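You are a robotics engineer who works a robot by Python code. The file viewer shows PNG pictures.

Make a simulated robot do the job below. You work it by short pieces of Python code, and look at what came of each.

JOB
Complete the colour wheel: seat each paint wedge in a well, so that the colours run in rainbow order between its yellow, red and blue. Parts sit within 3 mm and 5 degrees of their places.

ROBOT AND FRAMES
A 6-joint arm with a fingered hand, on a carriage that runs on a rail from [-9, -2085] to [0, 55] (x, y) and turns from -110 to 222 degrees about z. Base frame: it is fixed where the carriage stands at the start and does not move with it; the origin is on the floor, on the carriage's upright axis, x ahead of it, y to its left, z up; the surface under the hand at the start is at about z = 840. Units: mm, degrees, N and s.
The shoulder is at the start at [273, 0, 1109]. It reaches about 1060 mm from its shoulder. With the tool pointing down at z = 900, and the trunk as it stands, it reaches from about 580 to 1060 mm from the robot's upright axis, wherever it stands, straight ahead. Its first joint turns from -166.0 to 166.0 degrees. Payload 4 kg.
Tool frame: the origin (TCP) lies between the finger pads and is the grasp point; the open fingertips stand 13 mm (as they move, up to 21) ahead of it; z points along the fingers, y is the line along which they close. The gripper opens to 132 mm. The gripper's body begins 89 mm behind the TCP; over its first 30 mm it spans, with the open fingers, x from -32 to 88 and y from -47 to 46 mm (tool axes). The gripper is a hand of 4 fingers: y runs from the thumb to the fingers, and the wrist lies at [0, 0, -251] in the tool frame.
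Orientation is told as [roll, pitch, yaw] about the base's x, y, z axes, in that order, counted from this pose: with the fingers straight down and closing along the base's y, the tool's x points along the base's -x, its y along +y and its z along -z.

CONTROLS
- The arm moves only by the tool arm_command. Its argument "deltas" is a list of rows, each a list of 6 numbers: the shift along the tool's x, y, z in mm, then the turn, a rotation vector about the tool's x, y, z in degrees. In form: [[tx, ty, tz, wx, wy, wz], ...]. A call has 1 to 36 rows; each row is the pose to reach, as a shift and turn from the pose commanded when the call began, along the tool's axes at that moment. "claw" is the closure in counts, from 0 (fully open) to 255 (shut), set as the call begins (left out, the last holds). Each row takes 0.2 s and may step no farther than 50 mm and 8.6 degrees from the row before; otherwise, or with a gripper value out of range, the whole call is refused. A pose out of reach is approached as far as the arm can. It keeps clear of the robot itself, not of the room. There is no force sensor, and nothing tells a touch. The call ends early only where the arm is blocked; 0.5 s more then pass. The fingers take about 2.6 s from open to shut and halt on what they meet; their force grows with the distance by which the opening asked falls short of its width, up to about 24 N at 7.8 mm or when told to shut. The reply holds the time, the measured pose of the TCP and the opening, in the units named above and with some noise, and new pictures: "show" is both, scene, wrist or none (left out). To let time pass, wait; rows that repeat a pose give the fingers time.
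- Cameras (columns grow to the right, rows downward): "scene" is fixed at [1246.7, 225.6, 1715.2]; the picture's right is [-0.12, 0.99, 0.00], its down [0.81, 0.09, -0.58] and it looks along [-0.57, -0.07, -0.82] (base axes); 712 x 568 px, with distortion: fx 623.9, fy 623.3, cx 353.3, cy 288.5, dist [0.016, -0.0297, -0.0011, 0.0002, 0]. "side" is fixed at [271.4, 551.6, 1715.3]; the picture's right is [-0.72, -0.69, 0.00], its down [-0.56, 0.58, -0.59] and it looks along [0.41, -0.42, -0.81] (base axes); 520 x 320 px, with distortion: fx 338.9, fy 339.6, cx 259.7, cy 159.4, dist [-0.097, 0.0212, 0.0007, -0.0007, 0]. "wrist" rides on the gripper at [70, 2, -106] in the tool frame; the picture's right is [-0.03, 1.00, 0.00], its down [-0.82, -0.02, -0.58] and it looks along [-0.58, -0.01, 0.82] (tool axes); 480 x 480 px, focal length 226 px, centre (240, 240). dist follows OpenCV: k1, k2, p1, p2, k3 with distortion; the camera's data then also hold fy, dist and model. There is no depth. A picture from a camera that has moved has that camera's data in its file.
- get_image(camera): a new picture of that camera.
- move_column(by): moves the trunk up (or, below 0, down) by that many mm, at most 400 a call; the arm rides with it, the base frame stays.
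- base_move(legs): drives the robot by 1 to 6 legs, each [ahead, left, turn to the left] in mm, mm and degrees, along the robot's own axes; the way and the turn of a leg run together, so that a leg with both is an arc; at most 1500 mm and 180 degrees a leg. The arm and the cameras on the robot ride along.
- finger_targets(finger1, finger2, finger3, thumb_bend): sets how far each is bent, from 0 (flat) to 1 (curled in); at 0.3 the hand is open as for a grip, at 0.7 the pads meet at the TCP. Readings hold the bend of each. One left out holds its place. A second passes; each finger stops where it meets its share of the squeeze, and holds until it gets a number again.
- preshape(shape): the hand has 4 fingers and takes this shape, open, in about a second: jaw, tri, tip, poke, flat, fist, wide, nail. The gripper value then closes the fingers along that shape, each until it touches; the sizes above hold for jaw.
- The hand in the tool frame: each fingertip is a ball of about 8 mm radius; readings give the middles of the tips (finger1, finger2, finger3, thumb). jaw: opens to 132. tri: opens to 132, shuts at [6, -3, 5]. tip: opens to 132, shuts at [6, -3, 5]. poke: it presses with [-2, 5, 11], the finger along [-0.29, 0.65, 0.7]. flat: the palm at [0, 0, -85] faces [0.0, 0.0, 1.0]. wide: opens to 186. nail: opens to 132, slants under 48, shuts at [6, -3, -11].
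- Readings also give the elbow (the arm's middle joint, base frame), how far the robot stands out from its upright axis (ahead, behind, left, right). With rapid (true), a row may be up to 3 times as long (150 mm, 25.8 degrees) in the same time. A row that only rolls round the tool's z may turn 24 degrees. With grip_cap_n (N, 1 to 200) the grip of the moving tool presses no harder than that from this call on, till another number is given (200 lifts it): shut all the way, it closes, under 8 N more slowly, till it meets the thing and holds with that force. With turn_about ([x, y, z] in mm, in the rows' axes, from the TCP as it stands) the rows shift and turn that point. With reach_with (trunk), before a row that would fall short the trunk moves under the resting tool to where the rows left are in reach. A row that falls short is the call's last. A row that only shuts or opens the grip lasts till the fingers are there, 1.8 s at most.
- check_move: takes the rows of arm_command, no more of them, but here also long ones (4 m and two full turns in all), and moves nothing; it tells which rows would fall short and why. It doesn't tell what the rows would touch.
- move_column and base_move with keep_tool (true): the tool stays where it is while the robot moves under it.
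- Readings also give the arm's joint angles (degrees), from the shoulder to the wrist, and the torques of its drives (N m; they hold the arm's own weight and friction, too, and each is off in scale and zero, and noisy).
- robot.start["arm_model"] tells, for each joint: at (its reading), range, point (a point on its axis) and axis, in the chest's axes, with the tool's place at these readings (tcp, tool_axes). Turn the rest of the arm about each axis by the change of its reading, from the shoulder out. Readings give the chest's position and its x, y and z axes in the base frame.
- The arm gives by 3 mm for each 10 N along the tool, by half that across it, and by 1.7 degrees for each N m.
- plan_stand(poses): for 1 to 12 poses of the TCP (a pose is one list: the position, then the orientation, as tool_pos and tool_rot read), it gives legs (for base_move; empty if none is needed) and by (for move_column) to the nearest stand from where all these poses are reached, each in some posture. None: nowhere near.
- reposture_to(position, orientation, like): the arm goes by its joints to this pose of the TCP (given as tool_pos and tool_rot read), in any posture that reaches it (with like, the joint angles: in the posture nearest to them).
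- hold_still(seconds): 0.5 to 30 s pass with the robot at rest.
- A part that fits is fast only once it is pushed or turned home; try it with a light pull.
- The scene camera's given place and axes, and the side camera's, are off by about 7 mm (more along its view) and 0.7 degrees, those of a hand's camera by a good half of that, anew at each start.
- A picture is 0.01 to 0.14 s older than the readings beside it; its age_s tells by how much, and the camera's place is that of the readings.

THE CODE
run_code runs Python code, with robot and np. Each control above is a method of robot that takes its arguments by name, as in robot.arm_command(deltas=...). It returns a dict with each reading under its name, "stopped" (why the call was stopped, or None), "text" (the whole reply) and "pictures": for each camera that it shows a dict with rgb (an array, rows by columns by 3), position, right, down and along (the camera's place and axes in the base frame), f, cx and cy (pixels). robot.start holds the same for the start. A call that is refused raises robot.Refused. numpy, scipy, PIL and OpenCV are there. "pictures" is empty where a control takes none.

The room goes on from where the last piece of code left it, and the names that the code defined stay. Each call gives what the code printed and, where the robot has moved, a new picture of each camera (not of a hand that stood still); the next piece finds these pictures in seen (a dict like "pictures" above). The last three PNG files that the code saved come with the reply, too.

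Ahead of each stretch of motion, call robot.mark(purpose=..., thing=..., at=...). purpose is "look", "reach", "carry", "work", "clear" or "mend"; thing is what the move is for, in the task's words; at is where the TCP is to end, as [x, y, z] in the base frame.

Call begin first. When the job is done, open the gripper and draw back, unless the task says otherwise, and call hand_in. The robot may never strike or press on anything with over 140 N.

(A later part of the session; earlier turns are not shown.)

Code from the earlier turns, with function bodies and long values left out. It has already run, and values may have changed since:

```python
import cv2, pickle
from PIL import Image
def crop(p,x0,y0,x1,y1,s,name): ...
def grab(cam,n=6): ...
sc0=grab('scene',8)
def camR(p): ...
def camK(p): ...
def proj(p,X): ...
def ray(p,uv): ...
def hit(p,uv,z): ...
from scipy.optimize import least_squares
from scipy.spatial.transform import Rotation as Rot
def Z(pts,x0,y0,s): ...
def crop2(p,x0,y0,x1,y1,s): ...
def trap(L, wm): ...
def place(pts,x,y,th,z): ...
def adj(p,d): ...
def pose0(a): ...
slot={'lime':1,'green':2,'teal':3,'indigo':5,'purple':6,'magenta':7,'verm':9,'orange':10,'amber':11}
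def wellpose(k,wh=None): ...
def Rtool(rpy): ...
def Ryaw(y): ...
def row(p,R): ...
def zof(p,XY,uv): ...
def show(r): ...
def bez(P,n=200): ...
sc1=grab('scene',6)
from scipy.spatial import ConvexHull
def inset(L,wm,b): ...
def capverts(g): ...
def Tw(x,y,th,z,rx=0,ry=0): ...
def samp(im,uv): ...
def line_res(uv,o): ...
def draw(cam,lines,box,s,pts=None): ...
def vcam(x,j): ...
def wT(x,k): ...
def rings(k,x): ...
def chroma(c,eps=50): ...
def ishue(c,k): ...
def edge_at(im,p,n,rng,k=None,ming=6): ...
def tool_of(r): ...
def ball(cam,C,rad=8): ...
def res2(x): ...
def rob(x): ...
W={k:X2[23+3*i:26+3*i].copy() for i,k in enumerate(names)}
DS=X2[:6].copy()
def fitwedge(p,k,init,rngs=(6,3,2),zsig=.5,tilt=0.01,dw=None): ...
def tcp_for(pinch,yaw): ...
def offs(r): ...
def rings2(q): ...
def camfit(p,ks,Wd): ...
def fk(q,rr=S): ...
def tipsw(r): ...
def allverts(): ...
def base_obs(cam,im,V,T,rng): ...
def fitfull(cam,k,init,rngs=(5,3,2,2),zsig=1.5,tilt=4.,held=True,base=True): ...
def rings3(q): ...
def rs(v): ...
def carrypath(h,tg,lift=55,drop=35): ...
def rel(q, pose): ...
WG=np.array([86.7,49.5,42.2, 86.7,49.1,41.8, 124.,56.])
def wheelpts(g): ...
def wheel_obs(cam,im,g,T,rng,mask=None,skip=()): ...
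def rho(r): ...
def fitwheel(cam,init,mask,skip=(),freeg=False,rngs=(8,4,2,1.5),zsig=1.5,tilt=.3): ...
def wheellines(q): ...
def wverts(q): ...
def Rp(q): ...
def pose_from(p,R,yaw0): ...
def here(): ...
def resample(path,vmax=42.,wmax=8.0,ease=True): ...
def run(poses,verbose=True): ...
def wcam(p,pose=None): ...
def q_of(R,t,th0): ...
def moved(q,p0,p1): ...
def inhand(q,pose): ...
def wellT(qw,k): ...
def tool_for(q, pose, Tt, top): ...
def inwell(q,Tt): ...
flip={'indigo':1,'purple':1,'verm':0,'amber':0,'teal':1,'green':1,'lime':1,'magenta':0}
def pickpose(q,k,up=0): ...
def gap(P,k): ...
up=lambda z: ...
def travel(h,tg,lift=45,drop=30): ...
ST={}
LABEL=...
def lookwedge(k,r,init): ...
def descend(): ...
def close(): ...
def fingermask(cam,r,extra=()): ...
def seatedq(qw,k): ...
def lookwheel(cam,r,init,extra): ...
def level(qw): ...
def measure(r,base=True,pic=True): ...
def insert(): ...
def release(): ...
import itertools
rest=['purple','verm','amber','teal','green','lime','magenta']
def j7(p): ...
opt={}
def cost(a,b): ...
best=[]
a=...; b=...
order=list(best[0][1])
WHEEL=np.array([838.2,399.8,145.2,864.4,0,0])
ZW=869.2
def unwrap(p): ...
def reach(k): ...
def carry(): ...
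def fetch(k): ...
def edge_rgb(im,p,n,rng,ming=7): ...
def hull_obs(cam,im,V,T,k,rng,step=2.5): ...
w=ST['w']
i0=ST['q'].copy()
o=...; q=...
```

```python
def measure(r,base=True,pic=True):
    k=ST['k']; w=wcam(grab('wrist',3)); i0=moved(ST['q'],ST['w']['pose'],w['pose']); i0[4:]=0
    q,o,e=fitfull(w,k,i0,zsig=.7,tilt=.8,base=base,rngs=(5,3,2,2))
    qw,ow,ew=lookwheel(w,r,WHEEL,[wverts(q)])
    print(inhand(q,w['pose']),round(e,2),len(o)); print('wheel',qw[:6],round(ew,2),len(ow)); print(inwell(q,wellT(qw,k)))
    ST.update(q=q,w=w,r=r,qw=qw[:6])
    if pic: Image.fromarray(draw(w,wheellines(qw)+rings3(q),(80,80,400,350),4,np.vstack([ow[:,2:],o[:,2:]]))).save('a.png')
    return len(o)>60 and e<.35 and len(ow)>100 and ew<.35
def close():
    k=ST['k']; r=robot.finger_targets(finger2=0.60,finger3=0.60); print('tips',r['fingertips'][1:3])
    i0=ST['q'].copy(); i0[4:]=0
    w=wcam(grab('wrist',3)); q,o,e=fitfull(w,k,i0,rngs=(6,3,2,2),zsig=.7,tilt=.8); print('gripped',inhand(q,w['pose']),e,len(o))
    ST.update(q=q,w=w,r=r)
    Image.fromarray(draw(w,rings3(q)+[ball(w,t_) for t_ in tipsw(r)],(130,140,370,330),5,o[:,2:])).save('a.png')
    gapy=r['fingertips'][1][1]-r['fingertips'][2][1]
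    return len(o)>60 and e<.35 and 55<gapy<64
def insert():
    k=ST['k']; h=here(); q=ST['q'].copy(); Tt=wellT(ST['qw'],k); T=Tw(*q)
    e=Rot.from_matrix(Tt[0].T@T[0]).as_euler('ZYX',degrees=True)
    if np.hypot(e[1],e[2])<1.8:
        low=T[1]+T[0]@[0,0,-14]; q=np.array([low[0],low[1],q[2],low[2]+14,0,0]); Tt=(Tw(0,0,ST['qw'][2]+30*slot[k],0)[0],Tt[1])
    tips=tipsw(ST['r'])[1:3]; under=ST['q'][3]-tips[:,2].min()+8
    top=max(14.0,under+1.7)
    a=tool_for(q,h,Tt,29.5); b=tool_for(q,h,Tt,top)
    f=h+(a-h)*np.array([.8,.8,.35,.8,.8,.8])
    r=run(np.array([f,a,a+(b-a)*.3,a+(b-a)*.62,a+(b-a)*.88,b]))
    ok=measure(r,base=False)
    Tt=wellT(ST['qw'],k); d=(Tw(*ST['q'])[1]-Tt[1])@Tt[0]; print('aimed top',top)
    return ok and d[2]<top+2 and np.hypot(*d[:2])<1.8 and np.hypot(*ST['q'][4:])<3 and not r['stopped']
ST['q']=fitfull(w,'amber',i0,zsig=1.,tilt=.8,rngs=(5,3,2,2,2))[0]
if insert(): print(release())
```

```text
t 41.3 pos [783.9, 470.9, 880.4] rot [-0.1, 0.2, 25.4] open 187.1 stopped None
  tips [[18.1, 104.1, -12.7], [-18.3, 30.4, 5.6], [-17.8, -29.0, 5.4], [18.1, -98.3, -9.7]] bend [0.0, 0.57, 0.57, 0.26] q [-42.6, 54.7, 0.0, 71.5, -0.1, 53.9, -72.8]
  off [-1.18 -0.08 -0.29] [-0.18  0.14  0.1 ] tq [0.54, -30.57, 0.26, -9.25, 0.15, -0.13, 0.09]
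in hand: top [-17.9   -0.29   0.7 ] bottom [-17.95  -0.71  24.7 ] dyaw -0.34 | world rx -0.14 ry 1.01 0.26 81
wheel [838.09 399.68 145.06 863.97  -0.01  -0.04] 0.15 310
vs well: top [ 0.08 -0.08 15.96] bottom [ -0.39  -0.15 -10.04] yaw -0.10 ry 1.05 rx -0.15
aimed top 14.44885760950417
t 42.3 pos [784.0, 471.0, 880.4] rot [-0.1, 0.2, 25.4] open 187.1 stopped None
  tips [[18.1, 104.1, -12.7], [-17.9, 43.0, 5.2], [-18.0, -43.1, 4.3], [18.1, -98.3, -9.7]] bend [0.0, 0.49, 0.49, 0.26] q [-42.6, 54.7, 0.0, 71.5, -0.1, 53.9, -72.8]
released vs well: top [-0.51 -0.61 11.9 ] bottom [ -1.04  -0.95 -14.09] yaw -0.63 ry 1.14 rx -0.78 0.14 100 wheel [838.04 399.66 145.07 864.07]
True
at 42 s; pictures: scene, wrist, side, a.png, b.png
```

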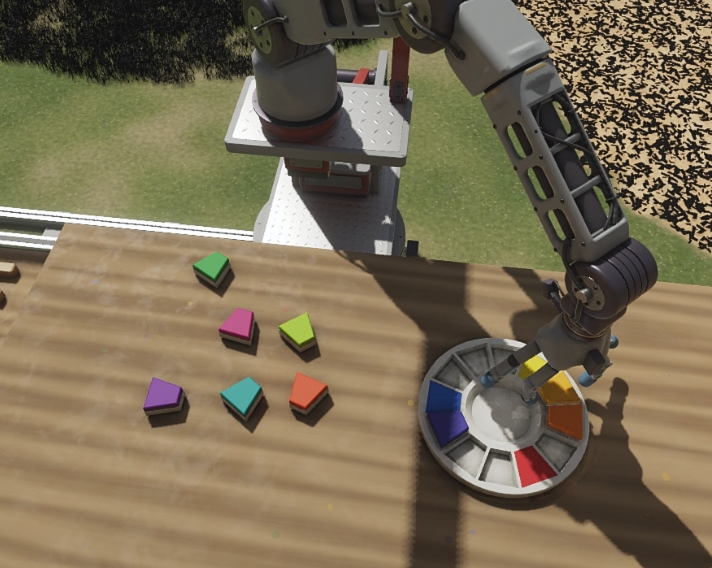

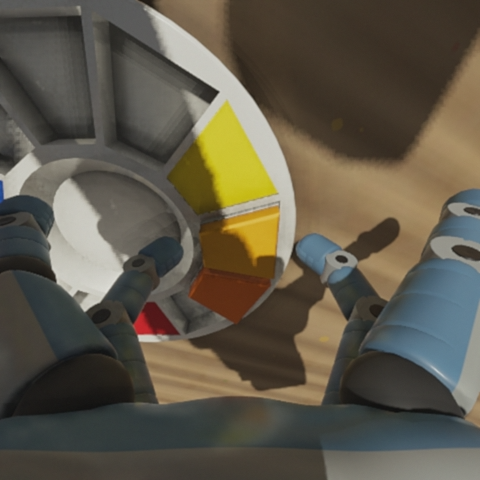

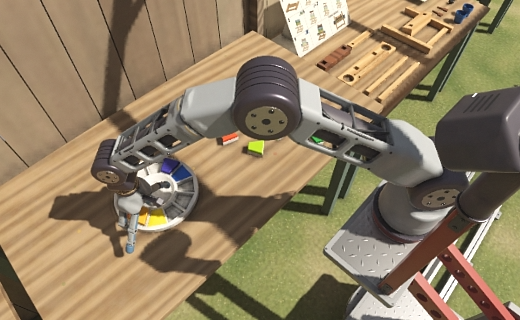

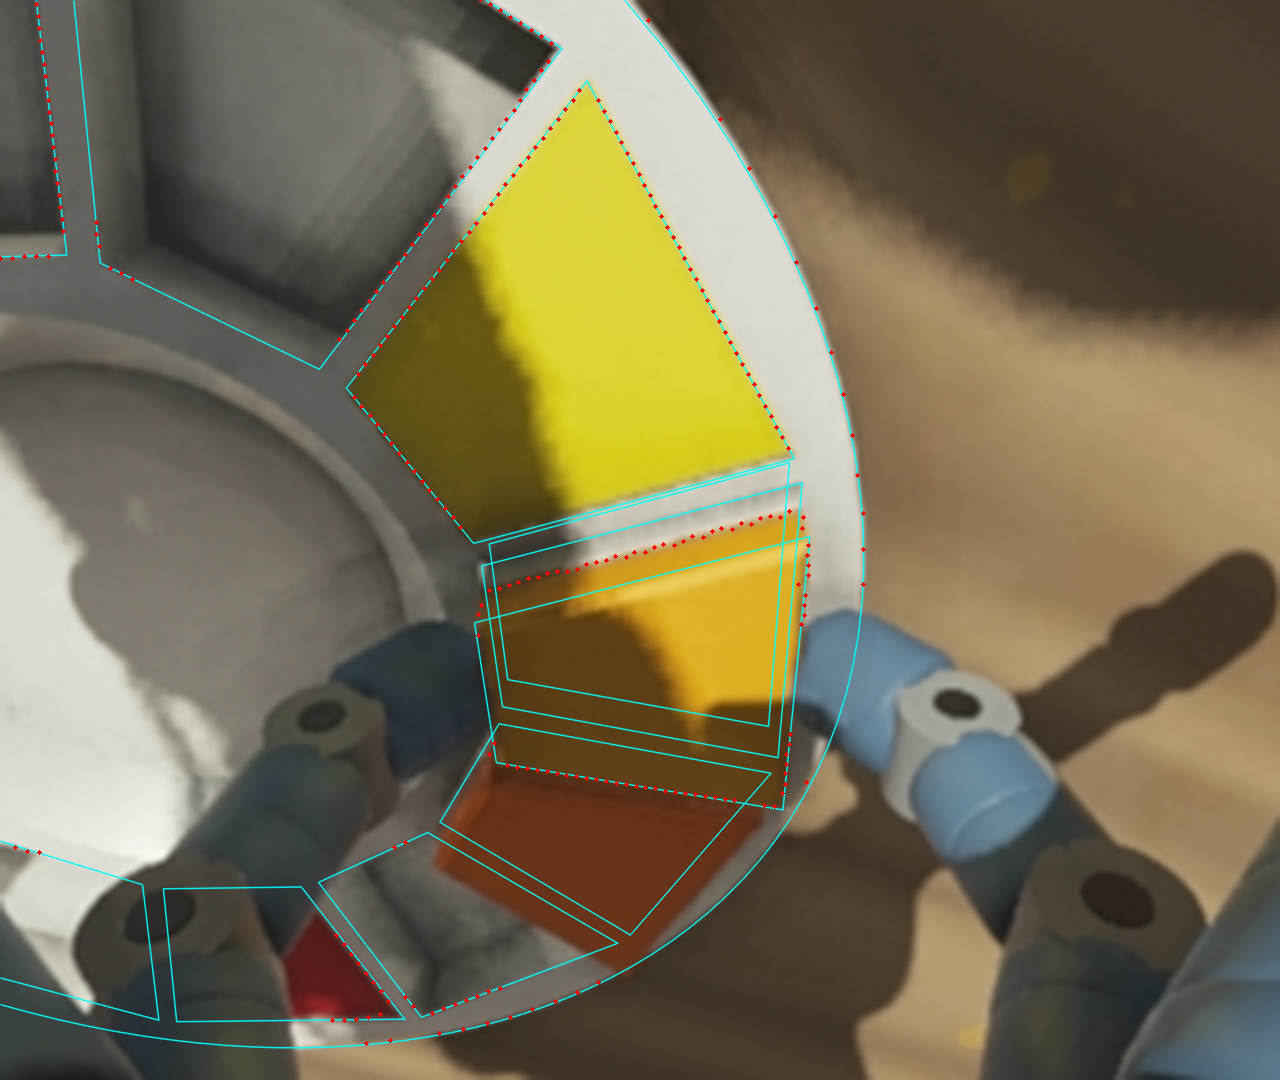

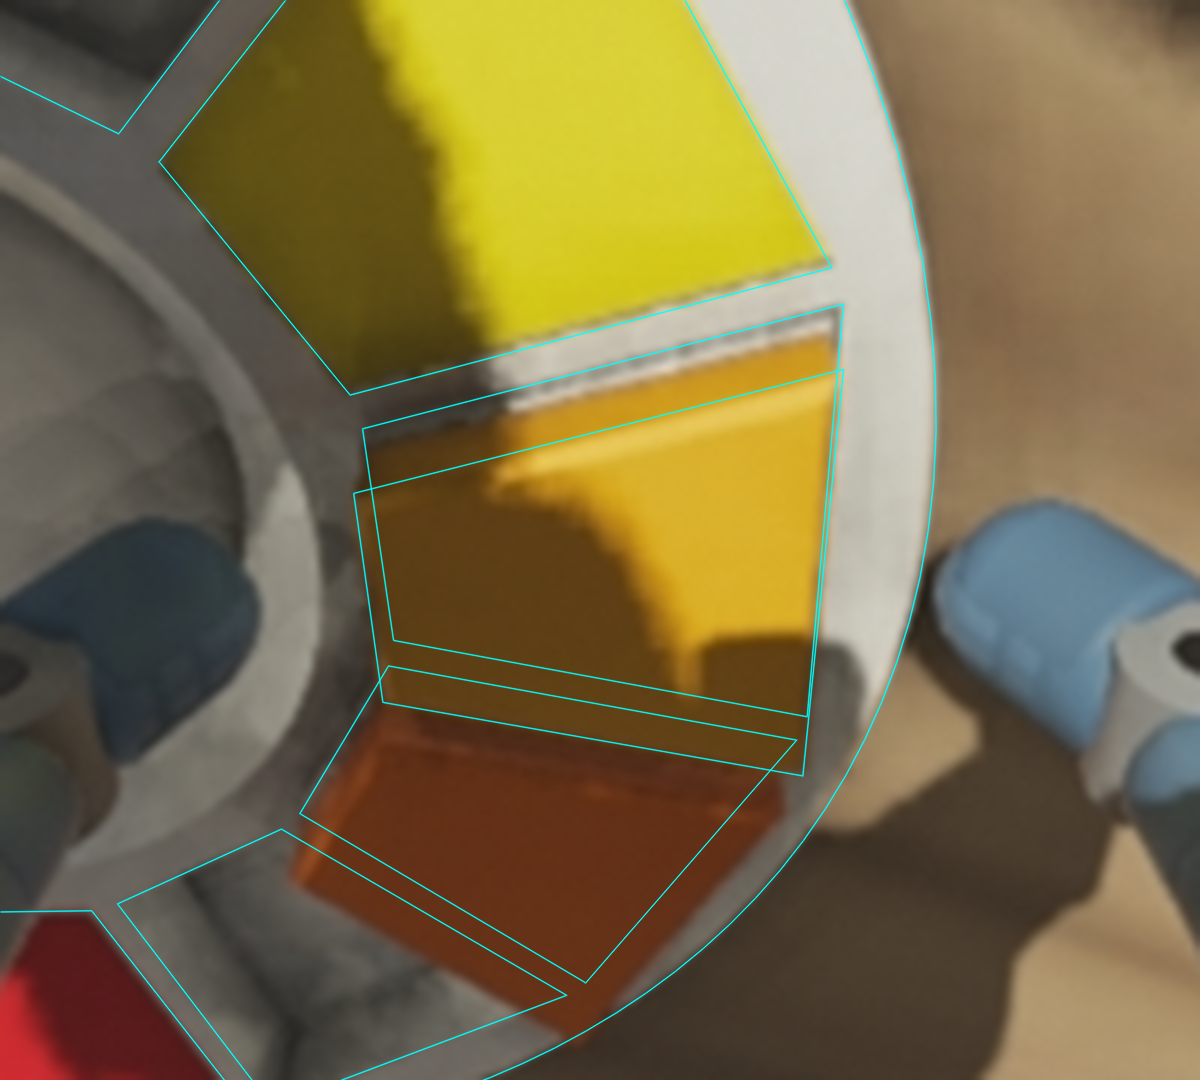

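```python
GRIP=np.array([-18,-0.3,-1.6])
print(fetch('green'))
```

```text
t 46.1 pos [617.0, -107.8, 893.2] rot [-0.2, -0.1, 59.4] open 187.2 stopped None
  tips [[18.1, 104.1, -12.7], [-17.9, 43.0, 5.2], [-18.0, -43.1, 4.3], [18.1, -98.3, -9.7]] bend [0.0, 0.49, 0.49, 0.26] q [17.2, 22.5, 0.0, 138.2, 0.1, 19.1, -166.7]
  off [-0.51 -2.07 -0.4 ] [-0.02 -0.22 -0.21] tq [-0.2, -16.8, 0.43, -5.21, 0.12, -0.19, 0.06]
wedge [627.33 -90.72 -30.05 868.19   0.01   0.08] expected [626.88 -90.36 -30.39 869.2 ] resid 0.1758805313239853 129
before closing in hand: top [-18.19  -0.33  -1.9 ] bottom [-18.27  -0.31  22.1 ] dyaw 0.21 | world rx 0.19 ry 0.05 0.16475030354729547 158
tips [[-17.6, 29.0, 6.0], [-17.9, -29.6, 5.8]]
gripped in hand: top [-18.02  -0.5   -1.2 ] bottom [-18.14  -0.45  22.8 ] dyaw -0.00 | world rx 0.30 ry 0.12 0.1961264154232255 138
t 52.9 pos [752.4, 381.2, 898.1] rot [-0.1, -0.1, -65.0] open 187.2 stopped None
  tips [[18.1, 104.1, -12.7], [-17.6, 29.0, 6.0], [-18.3, -28.9, 6.1], [18.1, -98.3, -9.7]] bend [0.0, 0.57, 0.57, 0.26] q [-38.4, 43.4, 0.0, 92.1, -0.1, 44.7, 13.3]
  off [-0.07  1.83 -1.6 ] [-0.13  0.05 -0.2 ] tq [0.75, -27.06, 0.33, -7.77, 0.22, -0.09, 0.06]
in hand: top [-18.23  -0.49  -0.78] bottom [-18.38  -0.29  23.22] dyaw -0.12 | world rx 0.35 ry 0.49 0.16 134
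wheel [837.87 399.5  145.37 863.52   0.07  -0.1 ] 0.24 325
vs well: top [-0.37 -0.21 36.8 ] bottom [-0.64 -0.03 10.8 ] yaw -0.29 ry 0.60 rx 0.40
True
at 53 s; pictures: scene, wrist, side, a.png
```

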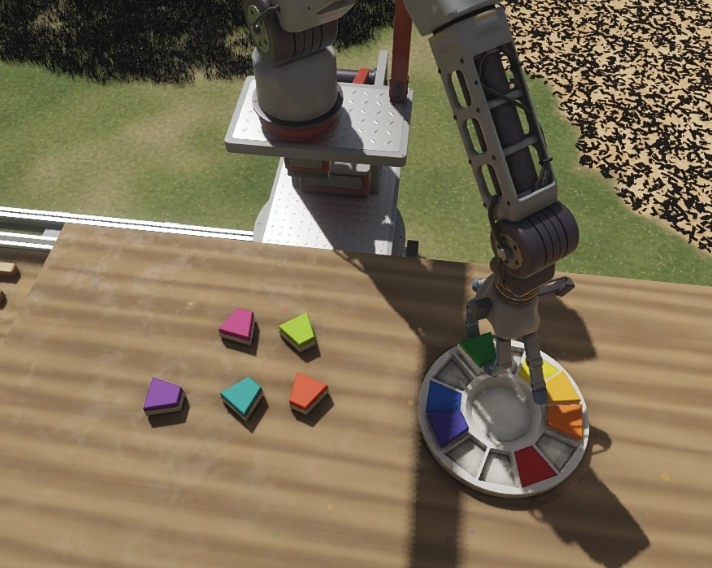

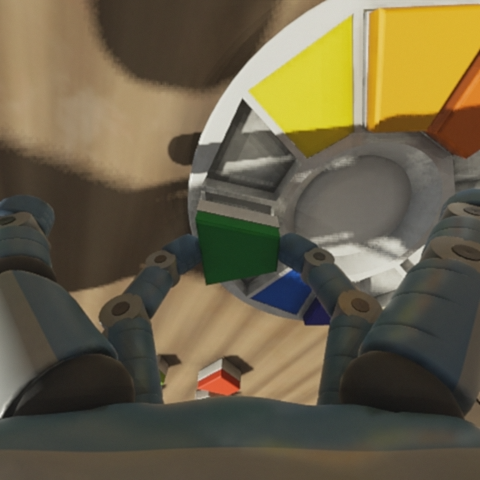

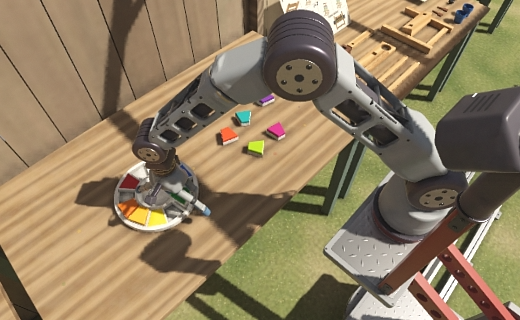

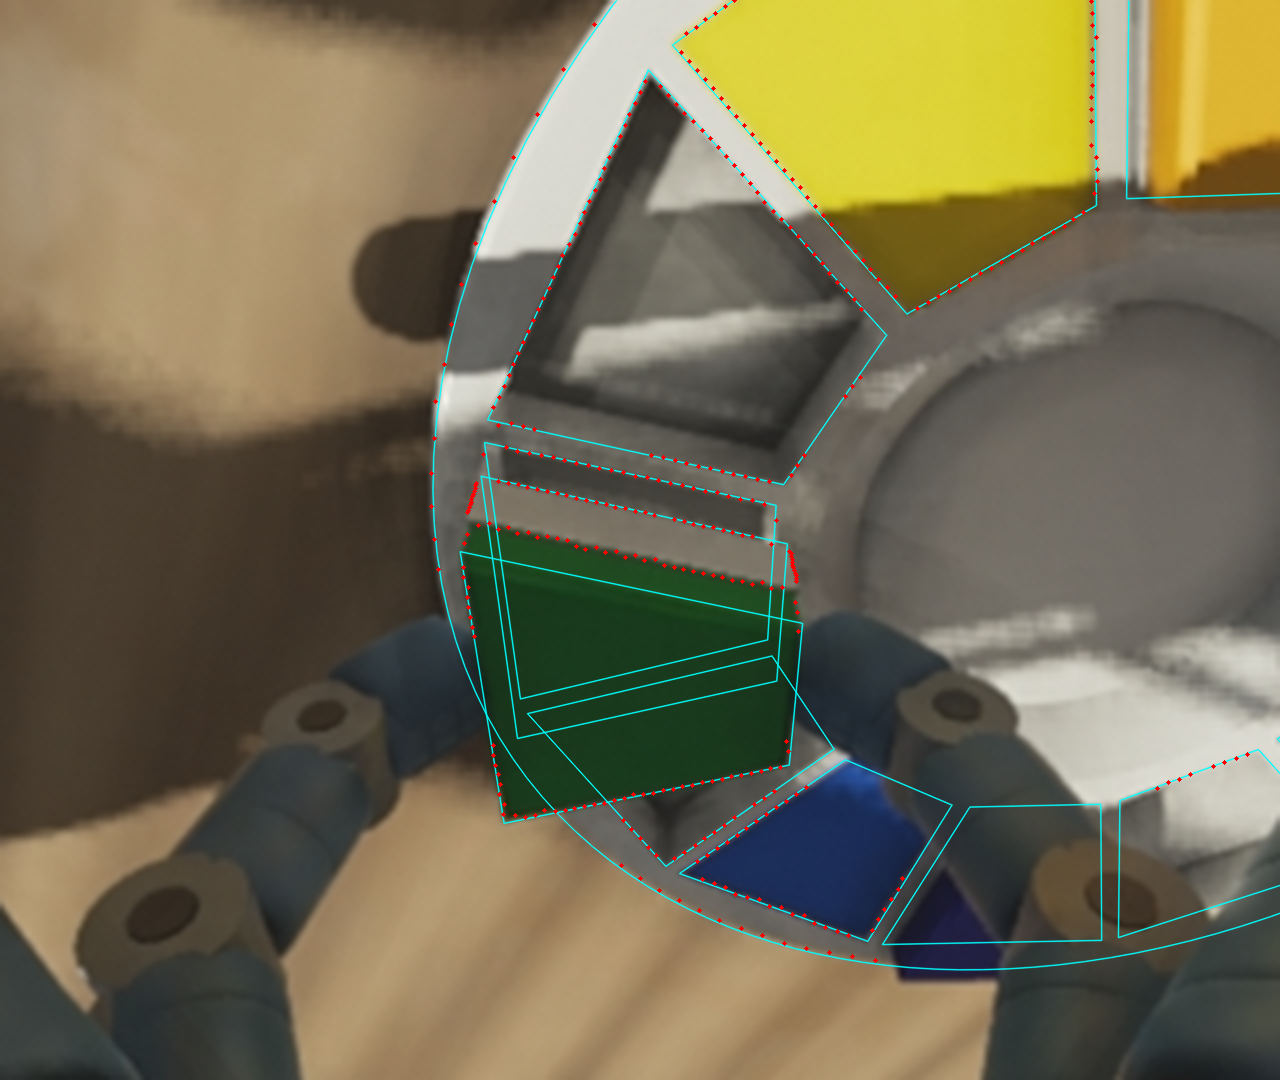

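```python
ok=insert() and release(); print('seated',ok)
if ok: print(fetch('lime'))
```

```text
t 54.4 pos [752.1, 377.5, 878.4] rot [-0.1, -0.1, -64.7] open 187.1 stopped None
  tips [[18.1, 104.1, -12.7], [-17.6, 29.0, 6.0], [-18.3, -28.9, 6.1], [18.1, -98.3, -9.7]] bend [0.0, 0.57, 0.57, 0.26] q [-38.3, 45.0, 0.0, 92.6, -0.1, 42.4, 13.1]
  off [ 0.17 -1.51 -1.08] [-0.13  0.05 -0.19] tq [0.25, -26.97, 0.39, -7.43, 0.18, 0.0, 0.12]
in hand: top [-17.94  -0.21  -0.9 ] bottom [-18.2  -0.1  23.1] dyaw -0.05 | world rx 0.62 ry 0.27 0.27 83
wheel [837.92 400.94 145.54 863.92   0.05  -0.04] 0.27 300
vs well: top [ 0.52  0.65 16.35] bottom [ 0.37  0.94 -9.65] yaw -0.11 ry 0.34 rx 0.64
aimed top 16.57632116308032
t 55.2 pos [752.0, 377.4, 878.6] rot [-0.1, -0.1, -64.8] open 187.1 stopped None
  tips [[18.1, 104.1, -12.7], [-18.6, 43.8, 5.7], [-17.8, -43.0, 6.1], [18.1, -98.3, -9.7]] bend [0.0, 0.48, 0.48, 0.26] q [-38.3, 45.0, 0.0, 92.7, -0.1, 42.4, 13.1]
released vs well: top [ 0.52  1.39 11.35] bottom [  0.25   1.74 -14.65] yaw 0.04 ry 0.59 rx 0.77 0.15 101 wheel [838.03 401.02 145.57 863.75]
seated True
t 57.7 pos [730.8, 92.7, 891.9] rot [0.1, 0.0, -52.3] open 187.2 stopped None
  tips [[18.1, 104.1, -12.7], [-17.8, 43.4, 6.2], [-17.8, -43.0, 6.1], [18.1, -98.3, -9.7]] bend [0.0, 0.49, 0.49, 0.25] q [-11.5, 30.7, 0.0, 120.5, 0.1, 28.7, -26.4]
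  off [ 0.78 -0.75 -1.7 ] [ 0.06 -0.08 -0.05] tq [-0.03, -20.83, 0.37, -6.59, 0.14, -0.08, 0.09]
wedge [ 740.19   79.97 -142.46  869.22    0.19   -0.07] expected [ 740.8    79.04 -142.25  869.2 ] resid 0.20892512714841532 130
before closing in hand: top [-17.95  -0.42  -1.22] bottom [-18.13  -0.46  22.78] dyaw -0.43 | world rx 0.43 ry -0.10 0.20230707943405063 157
tips [[-17.8, 29.4, 6.5], [-18.4, -28.5, 6.4]]
gripped in hand: top [-17.81  -0.43  -0.67] bottom [-18.19  -0.53  23.33] dyaw -0.45 | world rx 0.91 ry -0.23 0.19067048654741328 137
t 62.7 pos [753.5, 425.3, 899.1] rot [0.2, 0.1, -94.2] open 187.2 stopped None
  tips [[18.1, 104.1, -12.7], [-17.8, 29.4, 6.5], [-18.4, -28.5, 6.4], [18.1, -98.3, -9.7]] bend [0.0, 0.57, 0.57, 0.26] q [-41.4, 46.4, 0.0, 85.6, -0.1, 47.8, 45.8]
  off [-0.02  0.51 -1.13] [ 0.08 -0.21  0.15] tq [0.72, -29.02, 0.25, -8.4, 0.25, -0.15, 0.04]
in hand: top [-17.85  -0.32  -0.51] bottom [-18.41  -0.52  23.49] dyaw -0.90 | world rx 1.36 ry -0.46 0.32 120
wheel [837.88 400.02 145.18 863.59   0.    -0.12] 0.21 209
vs well: top [-0.38  0.22 36.99] bottom [-0.22  0.86 11.  ] yaw -0.43 ry -0.36 rx 1.42
True
at 63 s; pictures: scene, wrist, side, b.png, a.png
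```

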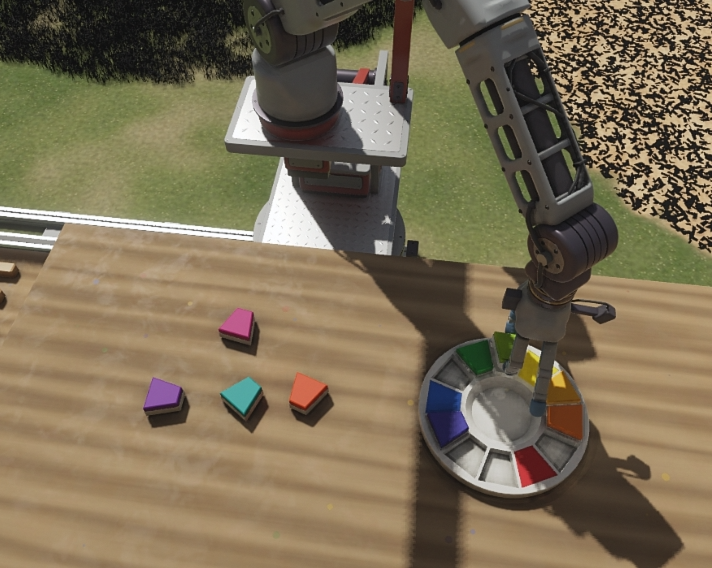

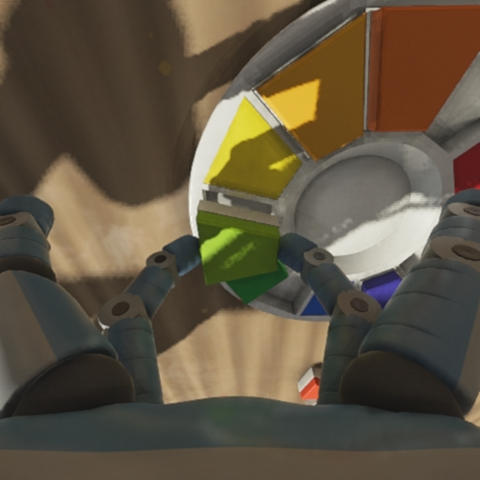

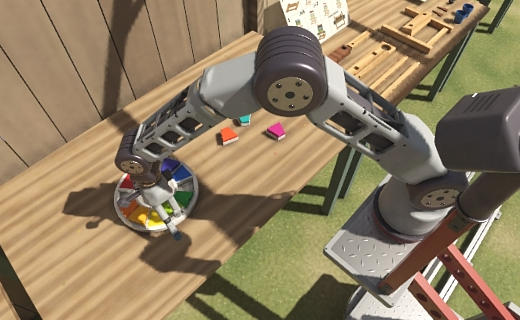

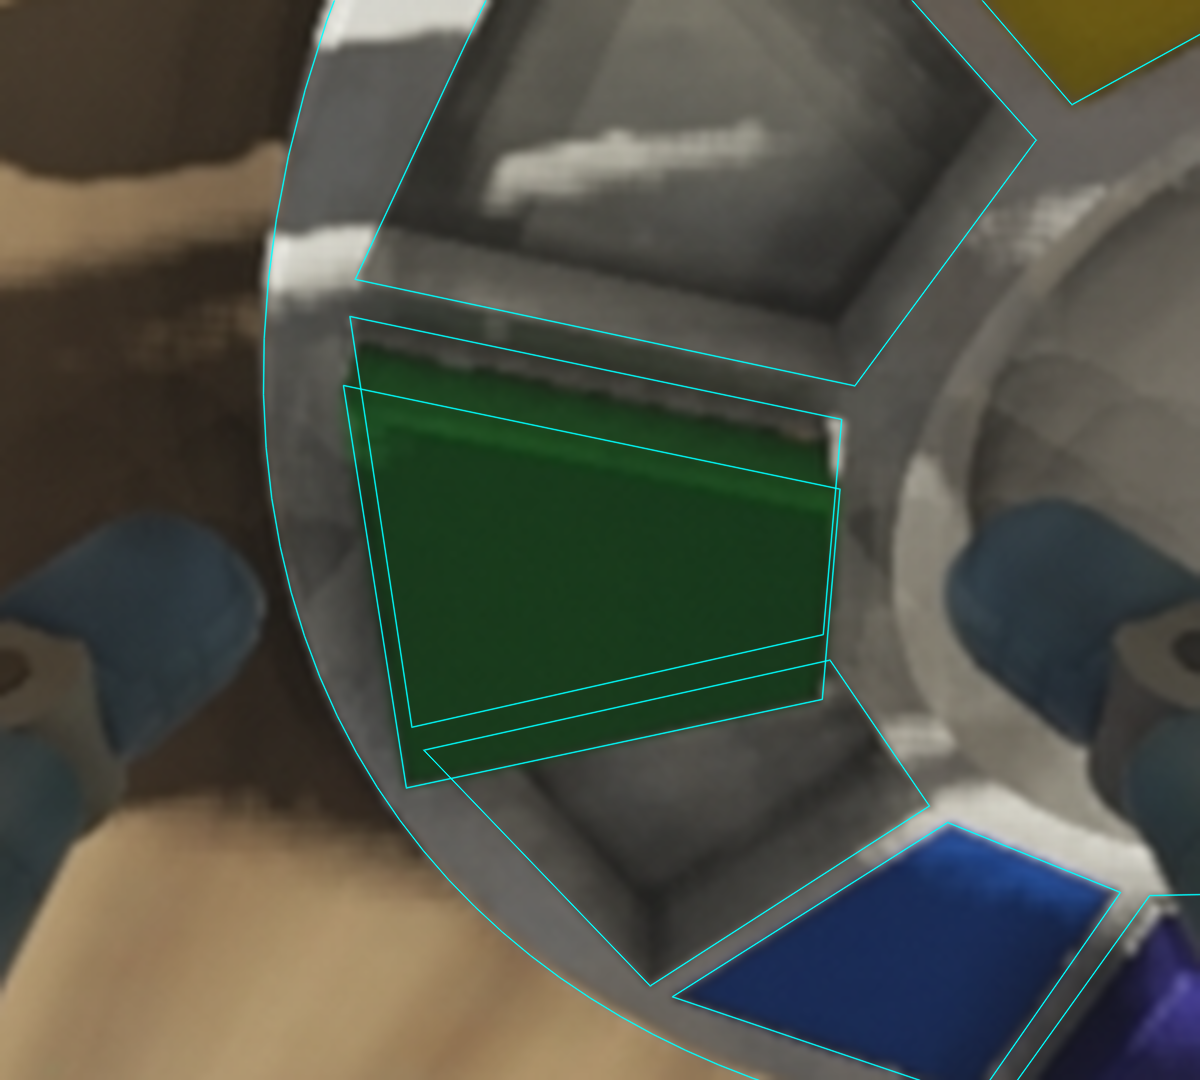

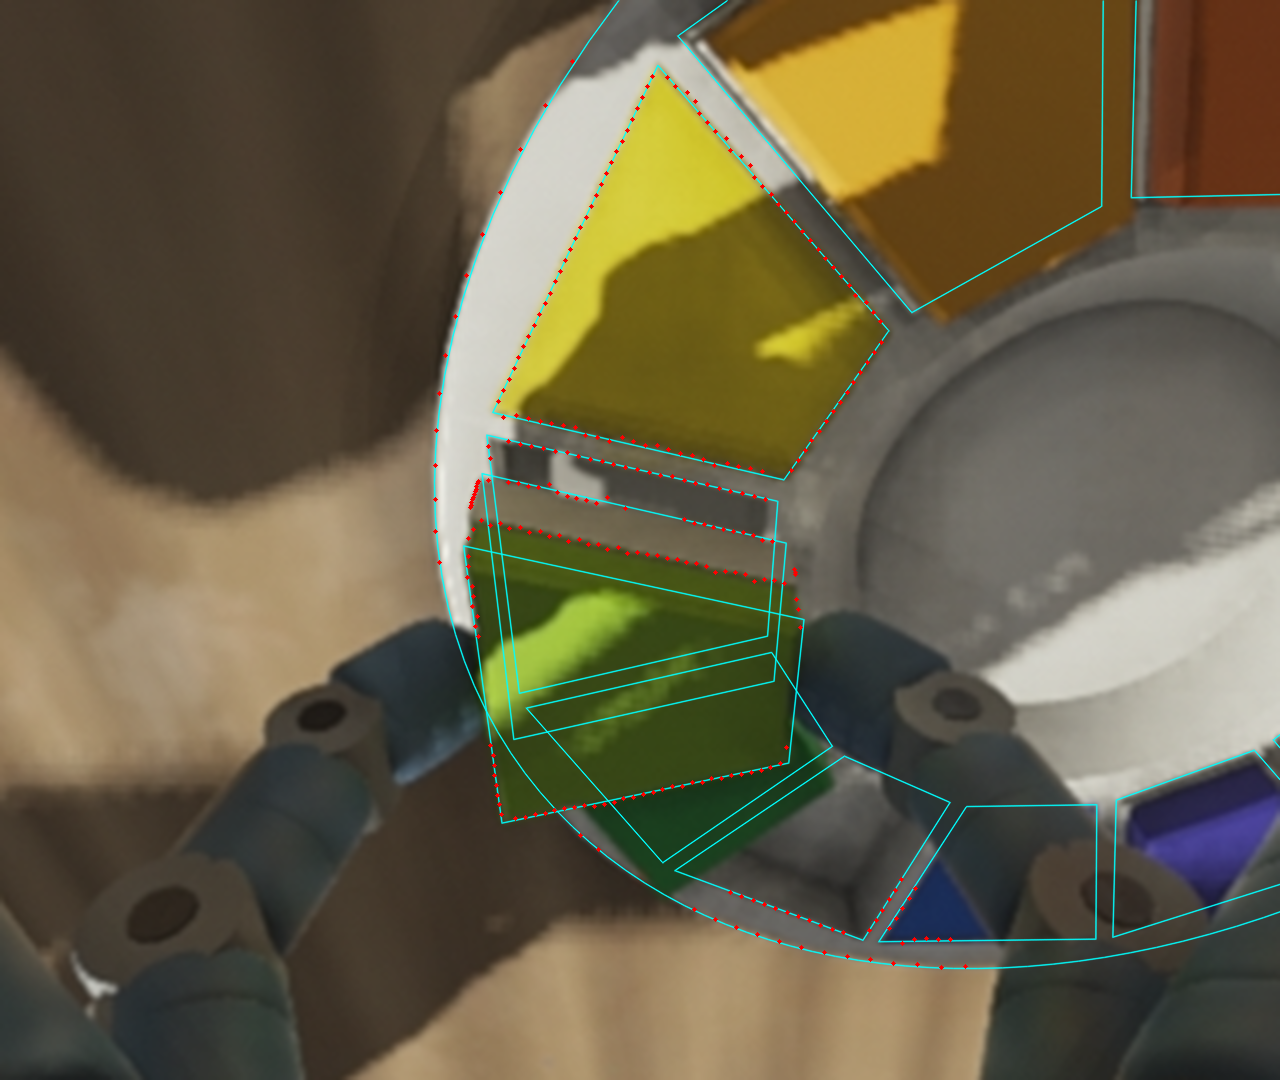

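```python
ok=insert() and release(); print('seated',ok)
if ok: print(fetch('teal'))
```

```text
t 64.1 pos [753.1, 424.4, 879.6] rot [0.2, 0.1, -93.8] open 187.2 stopped None
  tips [[18.1, 104.1, -12.7], [-17.8, 29.4, 6.5], [-18.4, -28.5, 6.4], [18.1, -98.3, -9.7]] bend [0.0, 0.57, 0.57, 0.26] q [-41.5, 48.0, 0.0, 86.1, -0.1, 45.7, 45.3]
  off [ 0.   -1.01 -0.34] [ 0.09 -0.21  0.12] tq [0.14, -28.13, 0.33, -7.79, 0.18, -0.04, 0.13]
in hand: top [-17.86  -0.12  -0.68] bottom [-18.1    0.06  23.32] dyaw -0.05 | world rx 0.56 ry 0.42 0.24 83
wheel [838.13 400.77 145.08 863.71   0.    -0.06] 0.21 154
vs well: top [-0.12  0.59 16.83] bottom [-0.33  0.85 -9.17] yaw 0.95 ry 0.47 rx 0.59
aimed top 16.707207028094853
t 65.1 pos [753.0, 424.5, 879.4] rot [0.2, 0.1, -93.8] open 187.2 stopped None
  tips [[18.1, 104.1, -12.7], [-18.7, 43.3, 5.2], [-18.1, -42.9, 5.2], [18.1, -98.3, -9.7]] bend [0.0, 0.49, 0.49, 0.26] q [-41.5, 48.0, 0.0, 86.1, -0.1, 45.7, 45.3]
released vs well: top [ 0.23  0.88 12.15] bottom [  0.     1.88 -13.83] yaw 0.50 ry 0.47 rx 2.21 0.21 101 wheel [838.24 400.66 145.07 863.9 ]
seated True
t 68.1 pos [870.7, 28.8, 892.6] rot [-0.2, -0.4, -124.2] open 187.2 stopped None
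  tips [[18.1, 104.1, -12.7], [-18.8, 42.2, 4.7], [-18.1, -42.9, 5.2], [18.1, -98.3, -9.7]] bend [0.0, 0.49, 0.49, 0.26] q [-2.8, 42.6, 0.0, 95.0, -0.2, 42.7, 37.2]
  off [ 1.68  0.35 -1.  ] [-0.22  0.39  0.1 ] tq [-0.11, -27.27, 0.36, -7.87, 0.08, -0.17, 0.13]
wedge [858.65  15.05 -35.06 868.9    0.12   0.05] expected [858.63  13.74 -34.3  869.2 ] resid 0.1748699236949292 133
before closing in hand: top [-17.32   0.2   -2.11] bottom [-17.34   0.14  21.89] dyaw 0.52 | world rx -0.06 ry 0.13 0.14681539245626476 160
tips [[-17.2, 28.9, 6.9], [-18.2, -30.3, 5.7]]
gripped in hand: top [-16.84  -0.78  -1.85] bottom [-17.1   -0.96  22.15] dyaw 0.29 | world rx -0.62 ry 0.43 0.20023343765096926 138
t 73.7 pos [802.2, 319.4, 897.6] rot [0.1, 0.1, 145.0] open 187.2 stopped None
  tips [[18.1, 104.1, -12.7], [-17.2, 28.9, 6.9], [-18.2, -30.3, 5.7], [18.1, -98.3, -9.7]] bend [0.0, 0.57, 0.57, 0.26] q [-31.0, 44.0, 0.0, 91.0, -0.1, 45.1, 156.1]
  off [ 0.19  1.17 -1.45] [-0.14 -0.02  0.09] tq [1.17, -27.97, 0.18, -8.43, 0.23, -0.15, 0.07]
in hand: top [-17.14  -0.94  -1.08] bottom [-17.5   -0.81  22.92] dyaw 0.28 | world rx -0.86 ry -0.30 0.23 128
wheel [840.47 398.73 145.31 865.15  -0.06  -0.08] 0.14 204
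vs well: top [ 0.22 -3.   35.06] bottom [ 0.38 -3.35  9.06] yaw -0.12 ry -0.36 rx -0.78
True
at 74 s; pictures: scene, wrist, side, b.png, a.png
```

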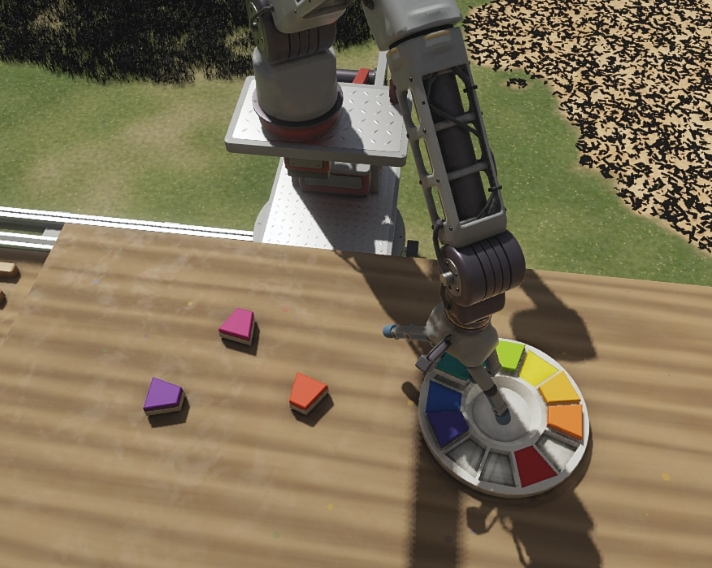

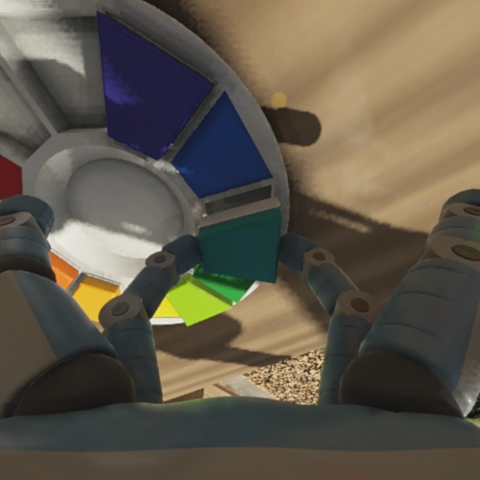

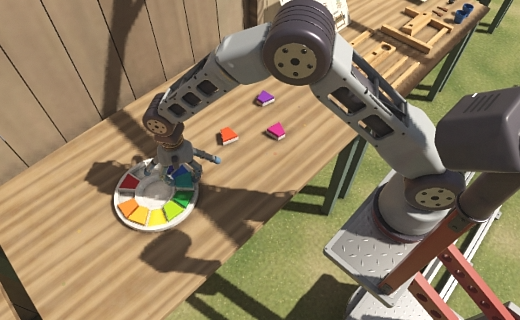

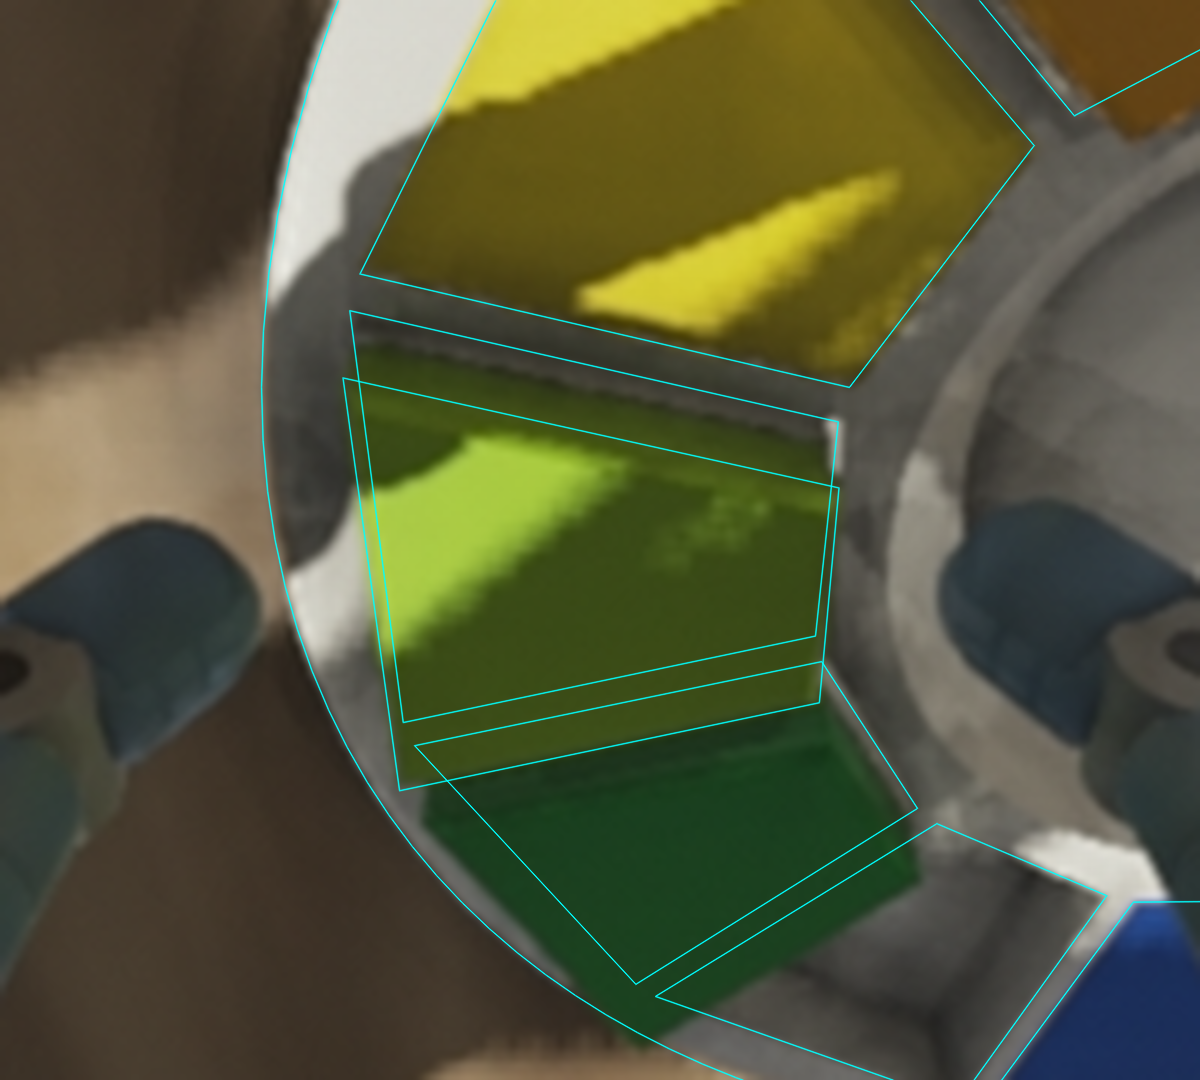

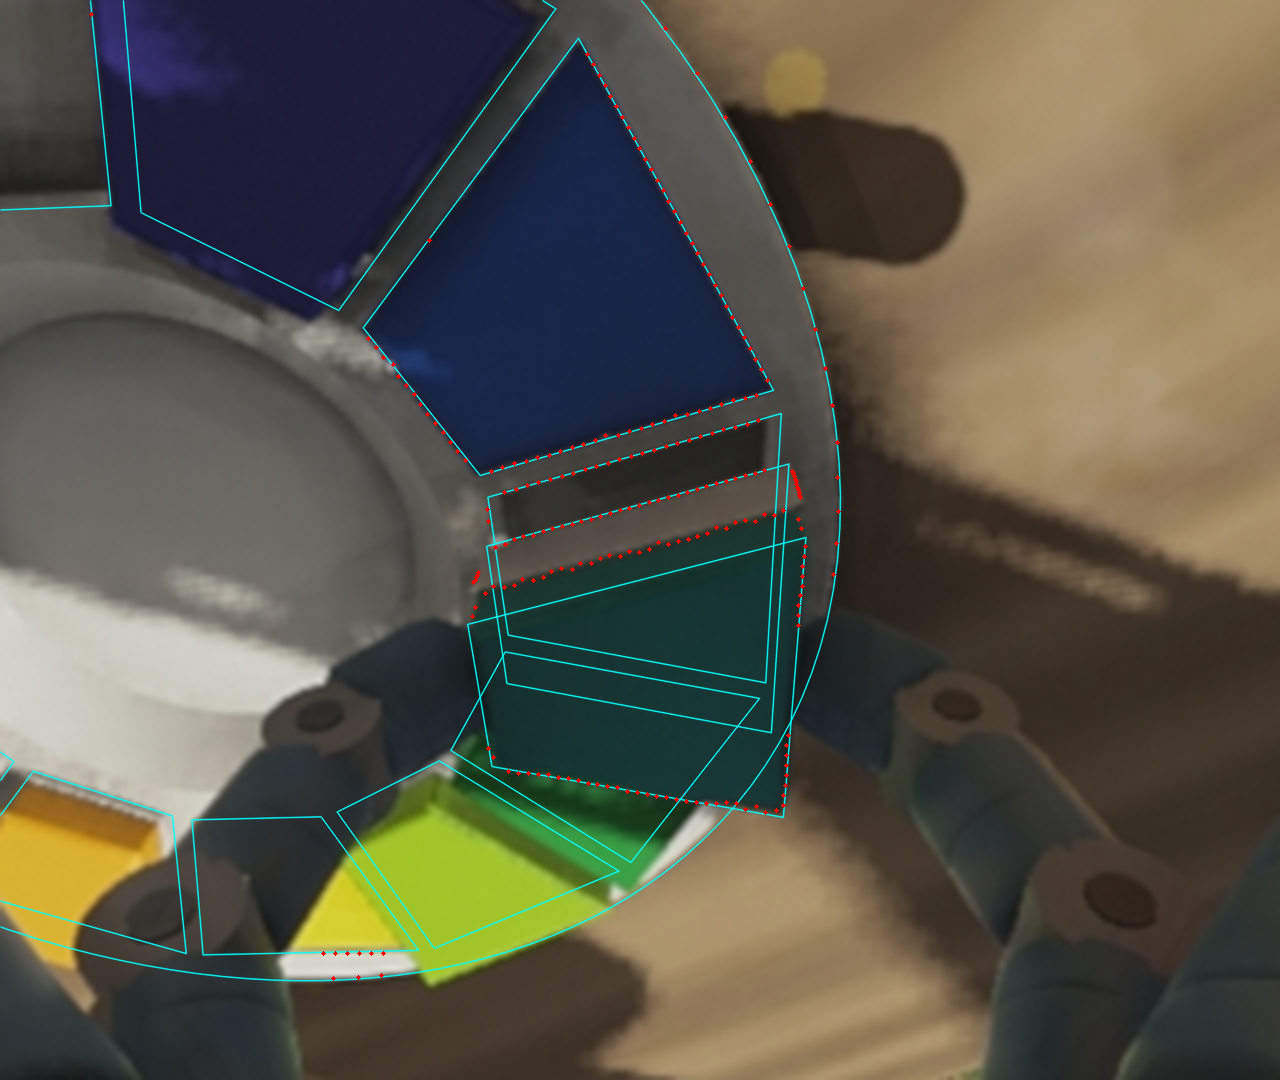

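```python
def wheelshift(p):
    a=cv2.cvtColor(sc1['rgb'],cv2.COLOR_RGB2GRAY).astype(np.float32); out=[]
    for im in (sc0,p):
        c=adj(im,DS); f=im['rgb'].astype(float); q=np.r_[WHEEL[:3],863.]
        for rng in (3,2):
            o=wheel_obs(c,f,WG,Tw(*q),rng,None,skip=[1,2,3,5,6,7,9,10,11])
            o=o[(o[:,0]>=48)|(o[:,0]//4==8)]
            def rs(v): T=Tw(*v,863.); return rho(line_res(proj(c,wheelpts(WG)@T[0].T+T[1]),o)/.3)
            q[:3]=least_squares(rs,q[:3]).x
        out.append(q[:3].copy())
    return out[1]-out[0]
print('wheel shift',wheelshift(grab('scene',4)))
ok=insert() and release(); print('seated',ok)
```

```text
wheel shift [ 0.3   0.16 -0.09]
t 75.3 pos [805.3, 316.2, 881.2] rot [0.0, 0.0, 145.0] open 187.2 stopped None
  tips [[18.1, 104.1, -12.7], [-17.2, 28.9, 6.9], [-18.2, -30.3, 5.7], [18.1, -98.3, -9.7]] bend [0.0, 0.57, 0.57, 0.26] q [-30.7, 45.6, 0.0, 90.8, 0.0, 43.6, 155.7]
  off [ 0.48 -0.54 -0.46] [ 0.    0.   -0.03] tq [0.83, -28.0, 0.4, -7.83, -0.05, -0.24, 0.08]
in hand: top [-16.59  -1.13  -2.1 ] bottom [-17.1   -1.25  21.89] dyaw 0.03 | world rx -1.23 ry 0.28 0.17 83
wheel [840.02 399.1  145.36 864.63   0.05  -0.04] 0.11 158
vs well: top [-0.2   1.26 19.05] bottom [-0.35  0.72 -6.94] yaw -0.29 ry 0.34 rx -1.19
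aimed top 17.675858861786264
t 76.3 pos [805.4, 316.2, 881.3] rot [0.0, 0.0, 145.1] open 187.1 stopped None
  tips [[18.1, 104.1, -12.7], [-18.7, 43.1, 6.0], [-18.5, -43.2, 5.4], [18.1, -98.3, -9.7]] bend [0.0, 0.49, 0.49, 0.27] q [-30.7, 45.6, 0.0, 90.8, 0.0, 43.6, 155.7]
released vs well: top [-0.21  0.13 11.02] bottom [ -0.46  -1.19 -14.95] yaw -0.33 ry 0.55 rx -2.93 0.23 99 wheel [839.98 399.12 145.29 864.54]
seated True
at 76 s; pictures: scene, wrist, side, a.png, b.png
```

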